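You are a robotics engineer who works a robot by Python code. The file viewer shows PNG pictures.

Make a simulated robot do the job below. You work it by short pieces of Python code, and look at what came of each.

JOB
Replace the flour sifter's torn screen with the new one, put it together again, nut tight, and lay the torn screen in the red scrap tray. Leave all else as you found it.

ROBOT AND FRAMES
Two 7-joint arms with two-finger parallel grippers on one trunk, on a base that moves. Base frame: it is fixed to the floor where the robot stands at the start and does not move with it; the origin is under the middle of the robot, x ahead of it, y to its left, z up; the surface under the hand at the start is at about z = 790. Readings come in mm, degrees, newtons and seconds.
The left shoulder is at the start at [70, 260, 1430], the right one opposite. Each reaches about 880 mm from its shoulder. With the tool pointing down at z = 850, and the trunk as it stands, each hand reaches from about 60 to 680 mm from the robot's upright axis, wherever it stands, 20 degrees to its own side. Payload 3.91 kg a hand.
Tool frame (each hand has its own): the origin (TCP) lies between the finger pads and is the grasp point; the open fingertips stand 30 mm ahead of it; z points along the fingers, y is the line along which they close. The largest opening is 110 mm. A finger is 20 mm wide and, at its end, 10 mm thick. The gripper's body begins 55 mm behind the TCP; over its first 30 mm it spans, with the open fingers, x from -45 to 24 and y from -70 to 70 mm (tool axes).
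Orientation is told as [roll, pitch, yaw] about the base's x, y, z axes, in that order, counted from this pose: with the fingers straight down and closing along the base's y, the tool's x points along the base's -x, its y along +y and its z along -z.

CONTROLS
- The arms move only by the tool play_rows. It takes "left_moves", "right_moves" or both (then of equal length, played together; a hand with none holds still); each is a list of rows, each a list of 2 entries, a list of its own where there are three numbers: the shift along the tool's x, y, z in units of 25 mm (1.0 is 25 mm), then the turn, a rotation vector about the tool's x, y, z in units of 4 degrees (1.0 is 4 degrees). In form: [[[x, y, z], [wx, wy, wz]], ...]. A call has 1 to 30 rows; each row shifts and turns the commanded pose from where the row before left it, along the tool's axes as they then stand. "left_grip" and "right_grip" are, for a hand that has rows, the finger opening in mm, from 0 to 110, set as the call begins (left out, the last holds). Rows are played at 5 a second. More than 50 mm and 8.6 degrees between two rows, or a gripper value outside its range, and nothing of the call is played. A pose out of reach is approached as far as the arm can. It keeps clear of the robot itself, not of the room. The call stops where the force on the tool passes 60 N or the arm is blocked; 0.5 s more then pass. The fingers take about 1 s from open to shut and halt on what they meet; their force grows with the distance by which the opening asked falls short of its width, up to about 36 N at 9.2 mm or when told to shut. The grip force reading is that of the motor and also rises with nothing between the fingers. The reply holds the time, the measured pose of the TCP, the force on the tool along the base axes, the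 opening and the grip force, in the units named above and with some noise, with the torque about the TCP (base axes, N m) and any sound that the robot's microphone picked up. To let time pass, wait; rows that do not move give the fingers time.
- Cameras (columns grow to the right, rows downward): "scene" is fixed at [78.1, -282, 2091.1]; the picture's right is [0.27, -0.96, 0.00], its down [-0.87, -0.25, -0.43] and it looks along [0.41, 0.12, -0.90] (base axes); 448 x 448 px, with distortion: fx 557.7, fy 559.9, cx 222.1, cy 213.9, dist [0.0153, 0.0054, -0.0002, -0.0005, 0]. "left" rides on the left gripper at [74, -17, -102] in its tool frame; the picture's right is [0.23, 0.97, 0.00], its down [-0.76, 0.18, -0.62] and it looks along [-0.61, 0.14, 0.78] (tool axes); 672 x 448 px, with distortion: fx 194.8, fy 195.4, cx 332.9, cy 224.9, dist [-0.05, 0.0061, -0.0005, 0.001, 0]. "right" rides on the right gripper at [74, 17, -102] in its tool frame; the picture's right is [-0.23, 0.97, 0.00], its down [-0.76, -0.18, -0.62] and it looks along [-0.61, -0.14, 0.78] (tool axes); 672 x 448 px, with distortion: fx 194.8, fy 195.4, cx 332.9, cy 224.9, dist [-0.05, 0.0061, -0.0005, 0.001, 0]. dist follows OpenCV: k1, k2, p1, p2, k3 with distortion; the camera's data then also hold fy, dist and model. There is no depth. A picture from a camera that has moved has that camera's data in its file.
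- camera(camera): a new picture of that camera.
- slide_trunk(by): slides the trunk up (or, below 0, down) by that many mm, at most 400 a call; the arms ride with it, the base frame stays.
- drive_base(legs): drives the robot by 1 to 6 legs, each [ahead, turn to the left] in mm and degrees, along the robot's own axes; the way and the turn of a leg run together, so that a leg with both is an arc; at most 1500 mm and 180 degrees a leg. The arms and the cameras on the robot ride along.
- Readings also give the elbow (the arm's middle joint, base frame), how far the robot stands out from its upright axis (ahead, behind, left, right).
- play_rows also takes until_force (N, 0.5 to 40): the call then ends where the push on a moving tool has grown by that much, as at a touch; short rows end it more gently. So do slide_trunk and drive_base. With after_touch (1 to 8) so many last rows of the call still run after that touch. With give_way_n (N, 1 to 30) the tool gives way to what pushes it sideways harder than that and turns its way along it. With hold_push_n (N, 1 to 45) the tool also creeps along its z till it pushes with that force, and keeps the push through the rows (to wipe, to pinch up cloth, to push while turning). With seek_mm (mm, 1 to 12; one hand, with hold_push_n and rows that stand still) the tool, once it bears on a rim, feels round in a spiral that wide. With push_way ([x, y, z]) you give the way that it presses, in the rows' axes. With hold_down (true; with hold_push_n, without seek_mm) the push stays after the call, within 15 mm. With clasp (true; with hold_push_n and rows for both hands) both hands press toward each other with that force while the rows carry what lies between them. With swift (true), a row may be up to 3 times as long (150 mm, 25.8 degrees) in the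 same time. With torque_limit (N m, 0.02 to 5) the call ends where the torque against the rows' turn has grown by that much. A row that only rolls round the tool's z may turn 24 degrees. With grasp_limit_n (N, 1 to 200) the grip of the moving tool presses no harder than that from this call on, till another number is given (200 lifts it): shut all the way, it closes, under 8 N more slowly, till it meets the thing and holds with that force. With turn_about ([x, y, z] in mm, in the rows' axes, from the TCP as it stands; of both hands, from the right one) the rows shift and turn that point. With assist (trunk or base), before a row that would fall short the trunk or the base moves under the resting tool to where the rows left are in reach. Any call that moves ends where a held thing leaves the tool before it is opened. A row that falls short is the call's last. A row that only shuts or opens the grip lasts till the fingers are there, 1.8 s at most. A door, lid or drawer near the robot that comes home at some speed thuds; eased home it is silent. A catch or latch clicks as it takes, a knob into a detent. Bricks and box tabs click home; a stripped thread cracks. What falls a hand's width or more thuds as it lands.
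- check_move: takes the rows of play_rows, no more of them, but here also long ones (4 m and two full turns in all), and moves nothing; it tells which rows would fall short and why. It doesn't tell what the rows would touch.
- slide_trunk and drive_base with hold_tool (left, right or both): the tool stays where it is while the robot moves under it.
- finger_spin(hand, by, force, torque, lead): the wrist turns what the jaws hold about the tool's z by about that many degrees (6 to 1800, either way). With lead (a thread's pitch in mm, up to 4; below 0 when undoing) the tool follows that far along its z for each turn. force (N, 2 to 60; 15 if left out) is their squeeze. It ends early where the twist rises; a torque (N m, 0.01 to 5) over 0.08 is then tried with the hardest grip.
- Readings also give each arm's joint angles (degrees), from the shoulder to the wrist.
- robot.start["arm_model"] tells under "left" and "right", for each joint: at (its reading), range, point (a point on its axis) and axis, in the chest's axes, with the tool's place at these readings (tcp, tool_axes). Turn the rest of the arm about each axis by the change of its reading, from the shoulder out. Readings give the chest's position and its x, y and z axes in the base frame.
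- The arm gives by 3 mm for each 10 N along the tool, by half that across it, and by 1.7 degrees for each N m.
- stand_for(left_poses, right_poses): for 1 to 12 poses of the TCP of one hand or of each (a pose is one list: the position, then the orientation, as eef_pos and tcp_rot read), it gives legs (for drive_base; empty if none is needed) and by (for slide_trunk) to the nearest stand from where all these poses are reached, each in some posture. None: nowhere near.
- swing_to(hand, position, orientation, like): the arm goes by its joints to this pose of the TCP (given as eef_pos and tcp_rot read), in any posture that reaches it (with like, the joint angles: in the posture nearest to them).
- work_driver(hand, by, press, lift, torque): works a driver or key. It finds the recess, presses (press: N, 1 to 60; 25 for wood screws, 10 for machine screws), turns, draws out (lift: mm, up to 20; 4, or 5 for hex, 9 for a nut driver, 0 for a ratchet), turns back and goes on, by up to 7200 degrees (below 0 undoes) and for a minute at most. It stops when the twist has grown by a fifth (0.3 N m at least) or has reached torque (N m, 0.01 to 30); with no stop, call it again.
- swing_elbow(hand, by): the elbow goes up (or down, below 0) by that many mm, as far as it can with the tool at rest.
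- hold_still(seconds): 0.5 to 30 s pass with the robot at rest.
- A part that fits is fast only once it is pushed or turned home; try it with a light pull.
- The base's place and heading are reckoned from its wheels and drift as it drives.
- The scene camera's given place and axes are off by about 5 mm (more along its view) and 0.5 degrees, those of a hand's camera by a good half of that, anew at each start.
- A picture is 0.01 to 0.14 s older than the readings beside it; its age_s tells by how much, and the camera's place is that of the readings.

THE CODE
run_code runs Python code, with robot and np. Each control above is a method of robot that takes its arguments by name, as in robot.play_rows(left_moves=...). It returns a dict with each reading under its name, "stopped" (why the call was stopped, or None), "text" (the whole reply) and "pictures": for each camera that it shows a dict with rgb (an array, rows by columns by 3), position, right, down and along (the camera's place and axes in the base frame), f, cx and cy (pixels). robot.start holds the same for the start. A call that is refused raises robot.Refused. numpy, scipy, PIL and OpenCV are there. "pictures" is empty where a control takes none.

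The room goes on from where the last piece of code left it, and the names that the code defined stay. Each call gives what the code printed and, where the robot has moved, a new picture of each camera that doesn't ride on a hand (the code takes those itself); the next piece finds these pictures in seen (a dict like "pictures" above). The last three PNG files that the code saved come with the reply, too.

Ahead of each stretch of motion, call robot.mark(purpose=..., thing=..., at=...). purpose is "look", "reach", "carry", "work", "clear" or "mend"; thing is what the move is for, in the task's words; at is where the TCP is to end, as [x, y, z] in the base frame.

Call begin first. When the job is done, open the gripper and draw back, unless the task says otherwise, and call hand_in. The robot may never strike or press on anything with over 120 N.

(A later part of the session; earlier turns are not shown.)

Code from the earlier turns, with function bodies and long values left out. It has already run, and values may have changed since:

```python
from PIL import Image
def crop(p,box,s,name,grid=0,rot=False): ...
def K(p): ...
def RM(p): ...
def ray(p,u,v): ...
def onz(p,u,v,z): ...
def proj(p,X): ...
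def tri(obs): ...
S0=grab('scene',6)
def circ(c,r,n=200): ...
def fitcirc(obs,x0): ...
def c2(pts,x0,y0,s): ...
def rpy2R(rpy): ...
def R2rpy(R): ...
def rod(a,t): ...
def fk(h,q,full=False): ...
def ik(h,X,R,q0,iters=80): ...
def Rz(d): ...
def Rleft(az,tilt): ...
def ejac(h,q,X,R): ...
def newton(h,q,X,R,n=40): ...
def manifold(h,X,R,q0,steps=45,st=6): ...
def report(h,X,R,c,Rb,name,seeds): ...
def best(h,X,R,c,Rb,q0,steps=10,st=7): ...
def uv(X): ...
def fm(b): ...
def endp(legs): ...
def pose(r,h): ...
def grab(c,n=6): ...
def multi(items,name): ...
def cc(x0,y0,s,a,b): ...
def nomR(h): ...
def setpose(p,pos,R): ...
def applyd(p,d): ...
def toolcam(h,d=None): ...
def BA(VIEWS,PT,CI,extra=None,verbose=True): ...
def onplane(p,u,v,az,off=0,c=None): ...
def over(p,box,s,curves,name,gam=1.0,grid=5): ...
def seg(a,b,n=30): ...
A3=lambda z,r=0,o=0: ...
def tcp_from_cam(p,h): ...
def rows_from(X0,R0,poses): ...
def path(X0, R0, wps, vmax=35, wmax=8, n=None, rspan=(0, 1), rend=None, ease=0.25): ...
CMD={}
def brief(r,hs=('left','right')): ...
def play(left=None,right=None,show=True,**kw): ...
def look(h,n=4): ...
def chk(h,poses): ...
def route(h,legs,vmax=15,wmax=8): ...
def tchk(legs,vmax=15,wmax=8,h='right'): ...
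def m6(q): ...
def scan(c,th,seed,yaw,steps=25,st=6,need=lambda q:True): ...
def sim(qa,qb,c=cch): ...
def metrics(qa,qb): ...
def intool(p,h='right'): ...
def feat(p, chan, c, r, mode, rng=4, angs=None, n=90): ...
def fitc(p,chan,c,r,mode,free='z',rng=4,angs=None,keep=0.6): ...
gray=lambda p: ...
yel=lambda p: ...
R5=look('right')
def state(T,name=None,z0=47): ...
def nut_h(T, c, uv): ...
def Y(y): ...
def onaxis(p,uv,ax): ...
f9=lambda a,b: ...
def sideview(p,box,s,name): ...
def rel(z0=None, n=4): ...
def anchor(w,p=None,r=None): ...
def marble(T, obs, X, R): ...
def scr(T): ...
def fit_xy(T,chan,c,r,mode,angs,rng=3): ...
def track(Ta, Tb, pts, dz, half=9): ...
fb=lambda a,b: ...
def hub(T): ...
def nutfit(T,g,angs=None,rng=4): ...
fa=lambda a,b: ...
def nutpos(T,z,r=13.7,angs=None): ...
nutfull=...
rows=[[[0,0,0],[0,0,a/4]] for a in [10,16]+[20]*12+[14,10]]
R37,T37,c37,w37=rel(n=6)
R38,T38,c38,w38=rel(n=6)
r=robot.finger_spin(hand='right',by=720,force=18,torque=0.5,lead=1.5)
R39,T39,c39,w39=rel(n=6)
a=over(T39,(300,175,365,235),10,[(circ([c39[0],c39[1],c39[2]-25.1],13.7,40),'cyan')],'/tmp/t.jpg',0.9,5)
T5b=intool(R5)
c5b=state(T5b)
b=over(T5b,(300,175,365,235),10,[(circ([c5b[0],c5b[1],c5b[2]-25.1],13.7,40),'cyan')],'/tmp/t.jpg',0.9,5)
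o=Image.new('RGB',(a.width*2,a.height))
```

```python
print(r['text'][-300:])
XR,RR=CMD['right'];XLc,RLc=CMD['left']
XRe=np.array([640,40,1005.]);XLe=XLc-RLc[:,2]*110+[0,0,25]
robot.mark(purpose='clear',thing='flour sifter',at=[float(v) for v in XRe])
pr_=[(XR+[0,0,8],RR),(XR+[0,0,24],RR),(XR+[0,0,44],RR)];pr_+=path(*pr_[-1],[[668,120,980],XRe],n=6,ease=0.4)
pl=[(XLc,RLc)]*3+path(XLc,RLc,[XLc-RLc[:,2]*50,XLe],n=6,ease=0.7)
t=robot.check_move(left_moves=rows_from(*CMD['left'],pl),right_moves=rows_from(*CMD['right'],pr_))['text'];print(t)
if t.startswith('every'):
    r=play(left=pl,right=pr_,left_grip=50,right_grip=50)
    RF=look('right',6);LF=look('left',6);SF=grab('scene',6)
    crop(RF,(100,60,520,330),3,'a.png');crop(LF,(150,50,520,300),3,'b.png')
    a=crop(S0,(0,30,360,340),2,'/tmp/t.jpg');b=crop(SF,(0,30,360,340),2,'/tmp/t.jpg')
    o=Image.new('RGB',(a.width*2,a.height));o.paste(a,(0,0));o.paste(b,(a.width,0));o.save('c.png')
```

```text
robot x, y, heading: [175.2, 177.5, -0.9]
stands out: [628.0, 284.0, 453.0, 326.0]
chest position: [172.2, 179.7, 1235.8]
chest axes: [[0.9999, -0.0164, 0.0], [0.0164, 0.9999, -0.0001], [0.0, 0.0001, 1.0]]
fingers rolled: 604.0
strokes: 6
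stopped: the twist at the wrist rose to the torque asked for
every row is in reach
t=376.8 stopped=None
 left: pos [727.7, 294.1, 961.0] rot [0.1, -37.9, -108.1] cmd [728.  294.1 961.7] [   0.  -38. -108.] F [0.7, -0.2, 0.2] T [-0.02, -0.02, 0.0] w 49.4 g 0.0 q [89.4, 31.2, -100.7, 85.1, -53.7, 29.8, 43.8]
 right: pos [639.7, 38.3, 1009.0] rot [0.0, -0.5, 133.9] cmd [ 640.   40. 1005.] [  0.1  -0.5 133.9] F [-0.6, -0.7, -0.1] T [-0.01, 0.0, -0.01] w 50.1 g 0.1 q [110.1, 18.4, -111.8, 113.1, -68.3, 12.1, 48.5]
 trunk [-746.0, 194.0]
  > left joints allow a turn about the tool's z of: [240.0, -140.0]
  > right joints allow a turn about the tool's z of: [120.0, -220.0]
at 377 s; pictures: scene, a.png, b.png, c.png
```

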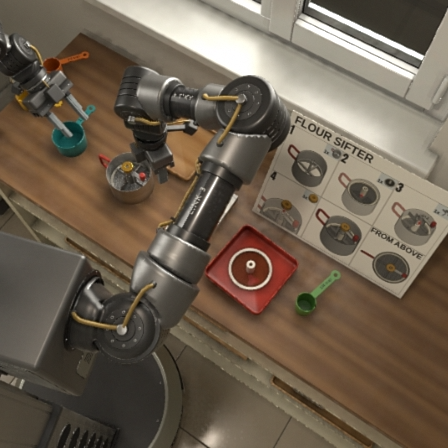

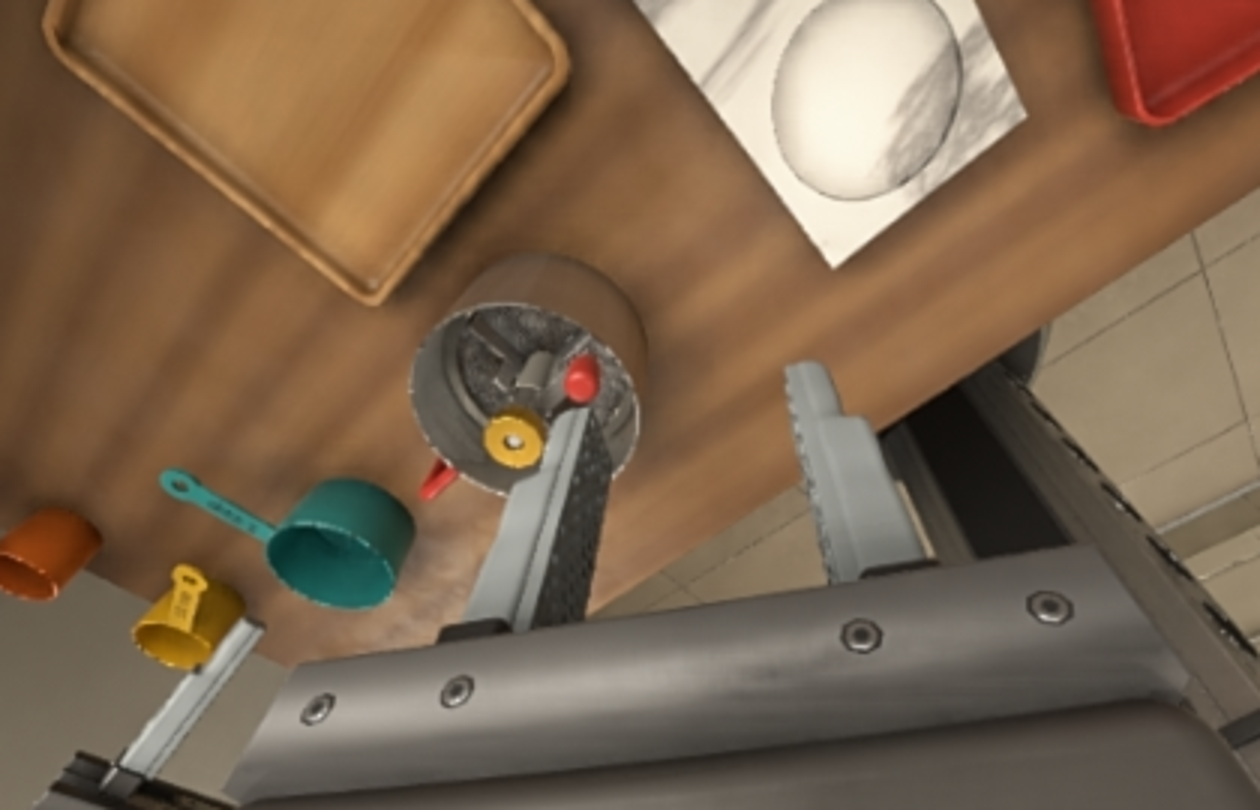

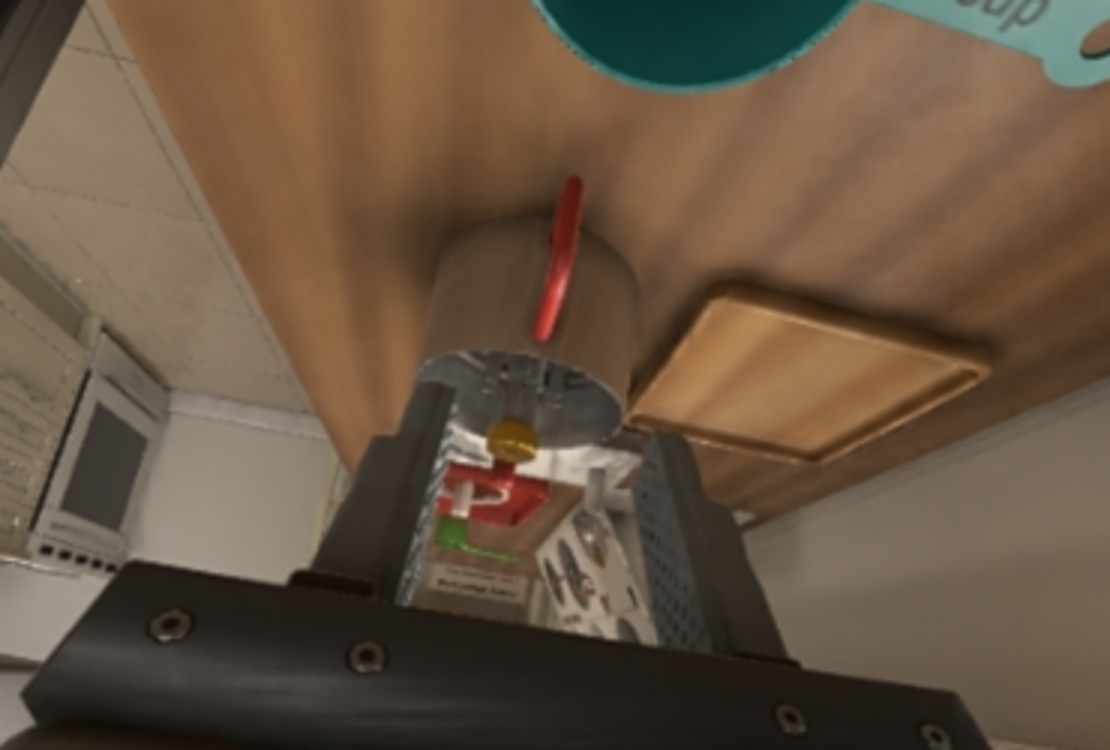

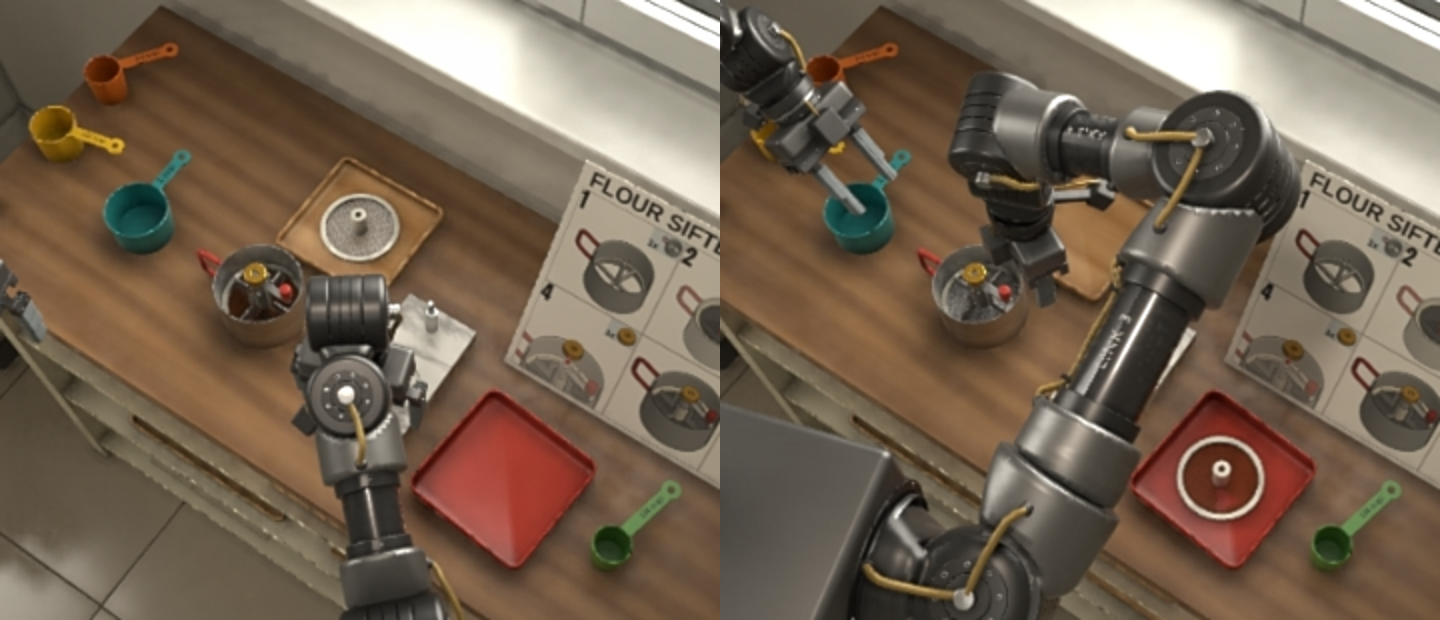

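```python
cf=fitc(RF,gray(RF),[676.5,140.5,860.3],55.9,'ridge',keep=0.5,rng=5);print('rim',cf)
c=cf[0]
cv=[(circ(c,55.9,100),'lime'),(circ(c+[0,0,25.1],14,40),'cyan'),(circ(c+[0,0,-48],53,100),'yellow')]
over(RF,(230,135,325,235),11,cv,'a.png',0.8,5)
ch=RF['rgb'][...,1].astype(float)-0.6*RF['rgb'][...,2]
h=fitc(RF,gray(RF),c+[0,0,25.1],14,'out_dark',free='r',rng=2,angs=np.arange(20,170,5),keep=0.8);print('nut top circle at +25.1',h[0]-c,h[1])
```

```text
rim (array([676.27, 141.37, 860.2 ]), 55.9, 0.1617333115449071, 45)
nut top circle at +25.1 [-0.32  1.13 25.1 ] 13.036865280446177
at 377 s; pictures: a.png
```

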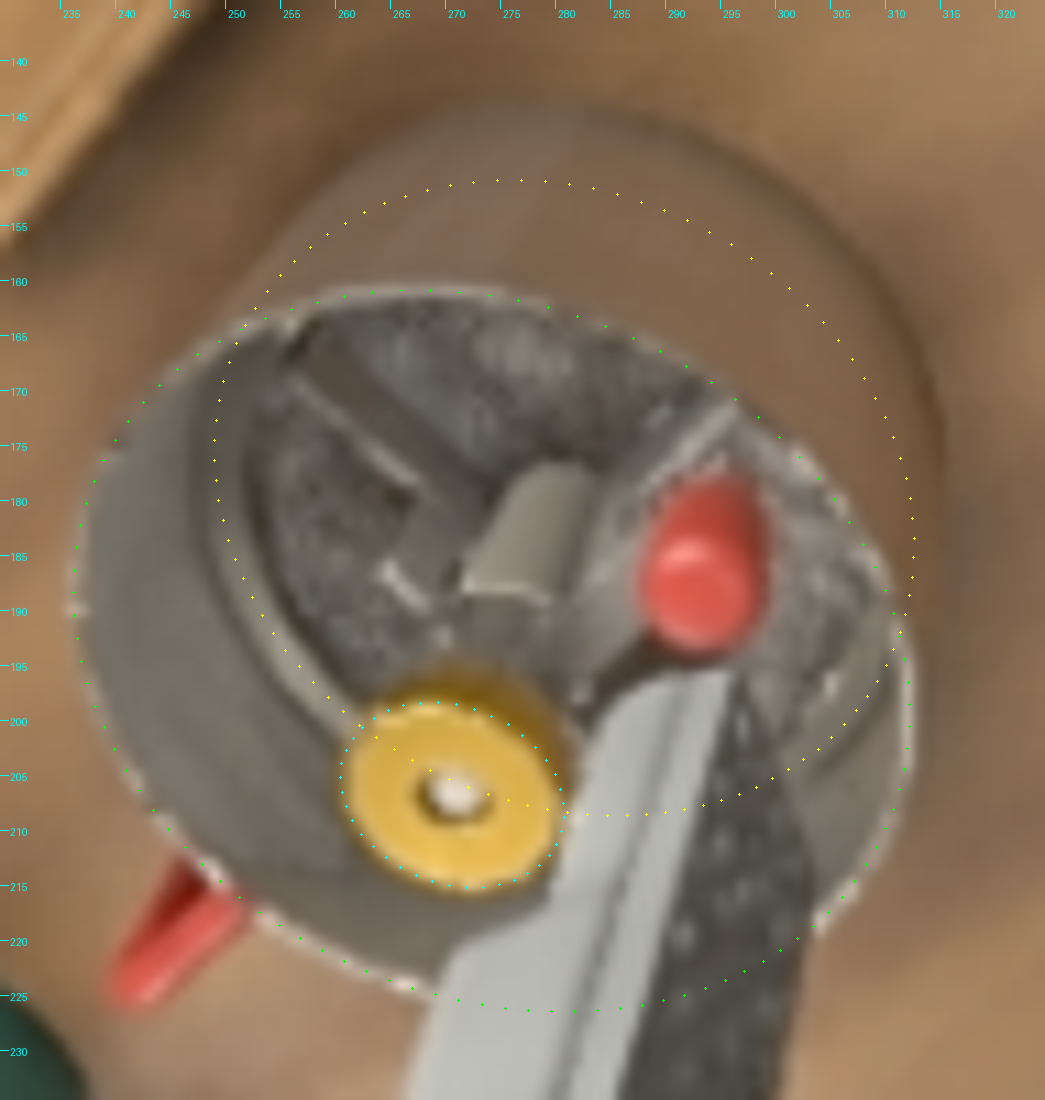

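Request:
hand_in()

```text
Handed in.
```

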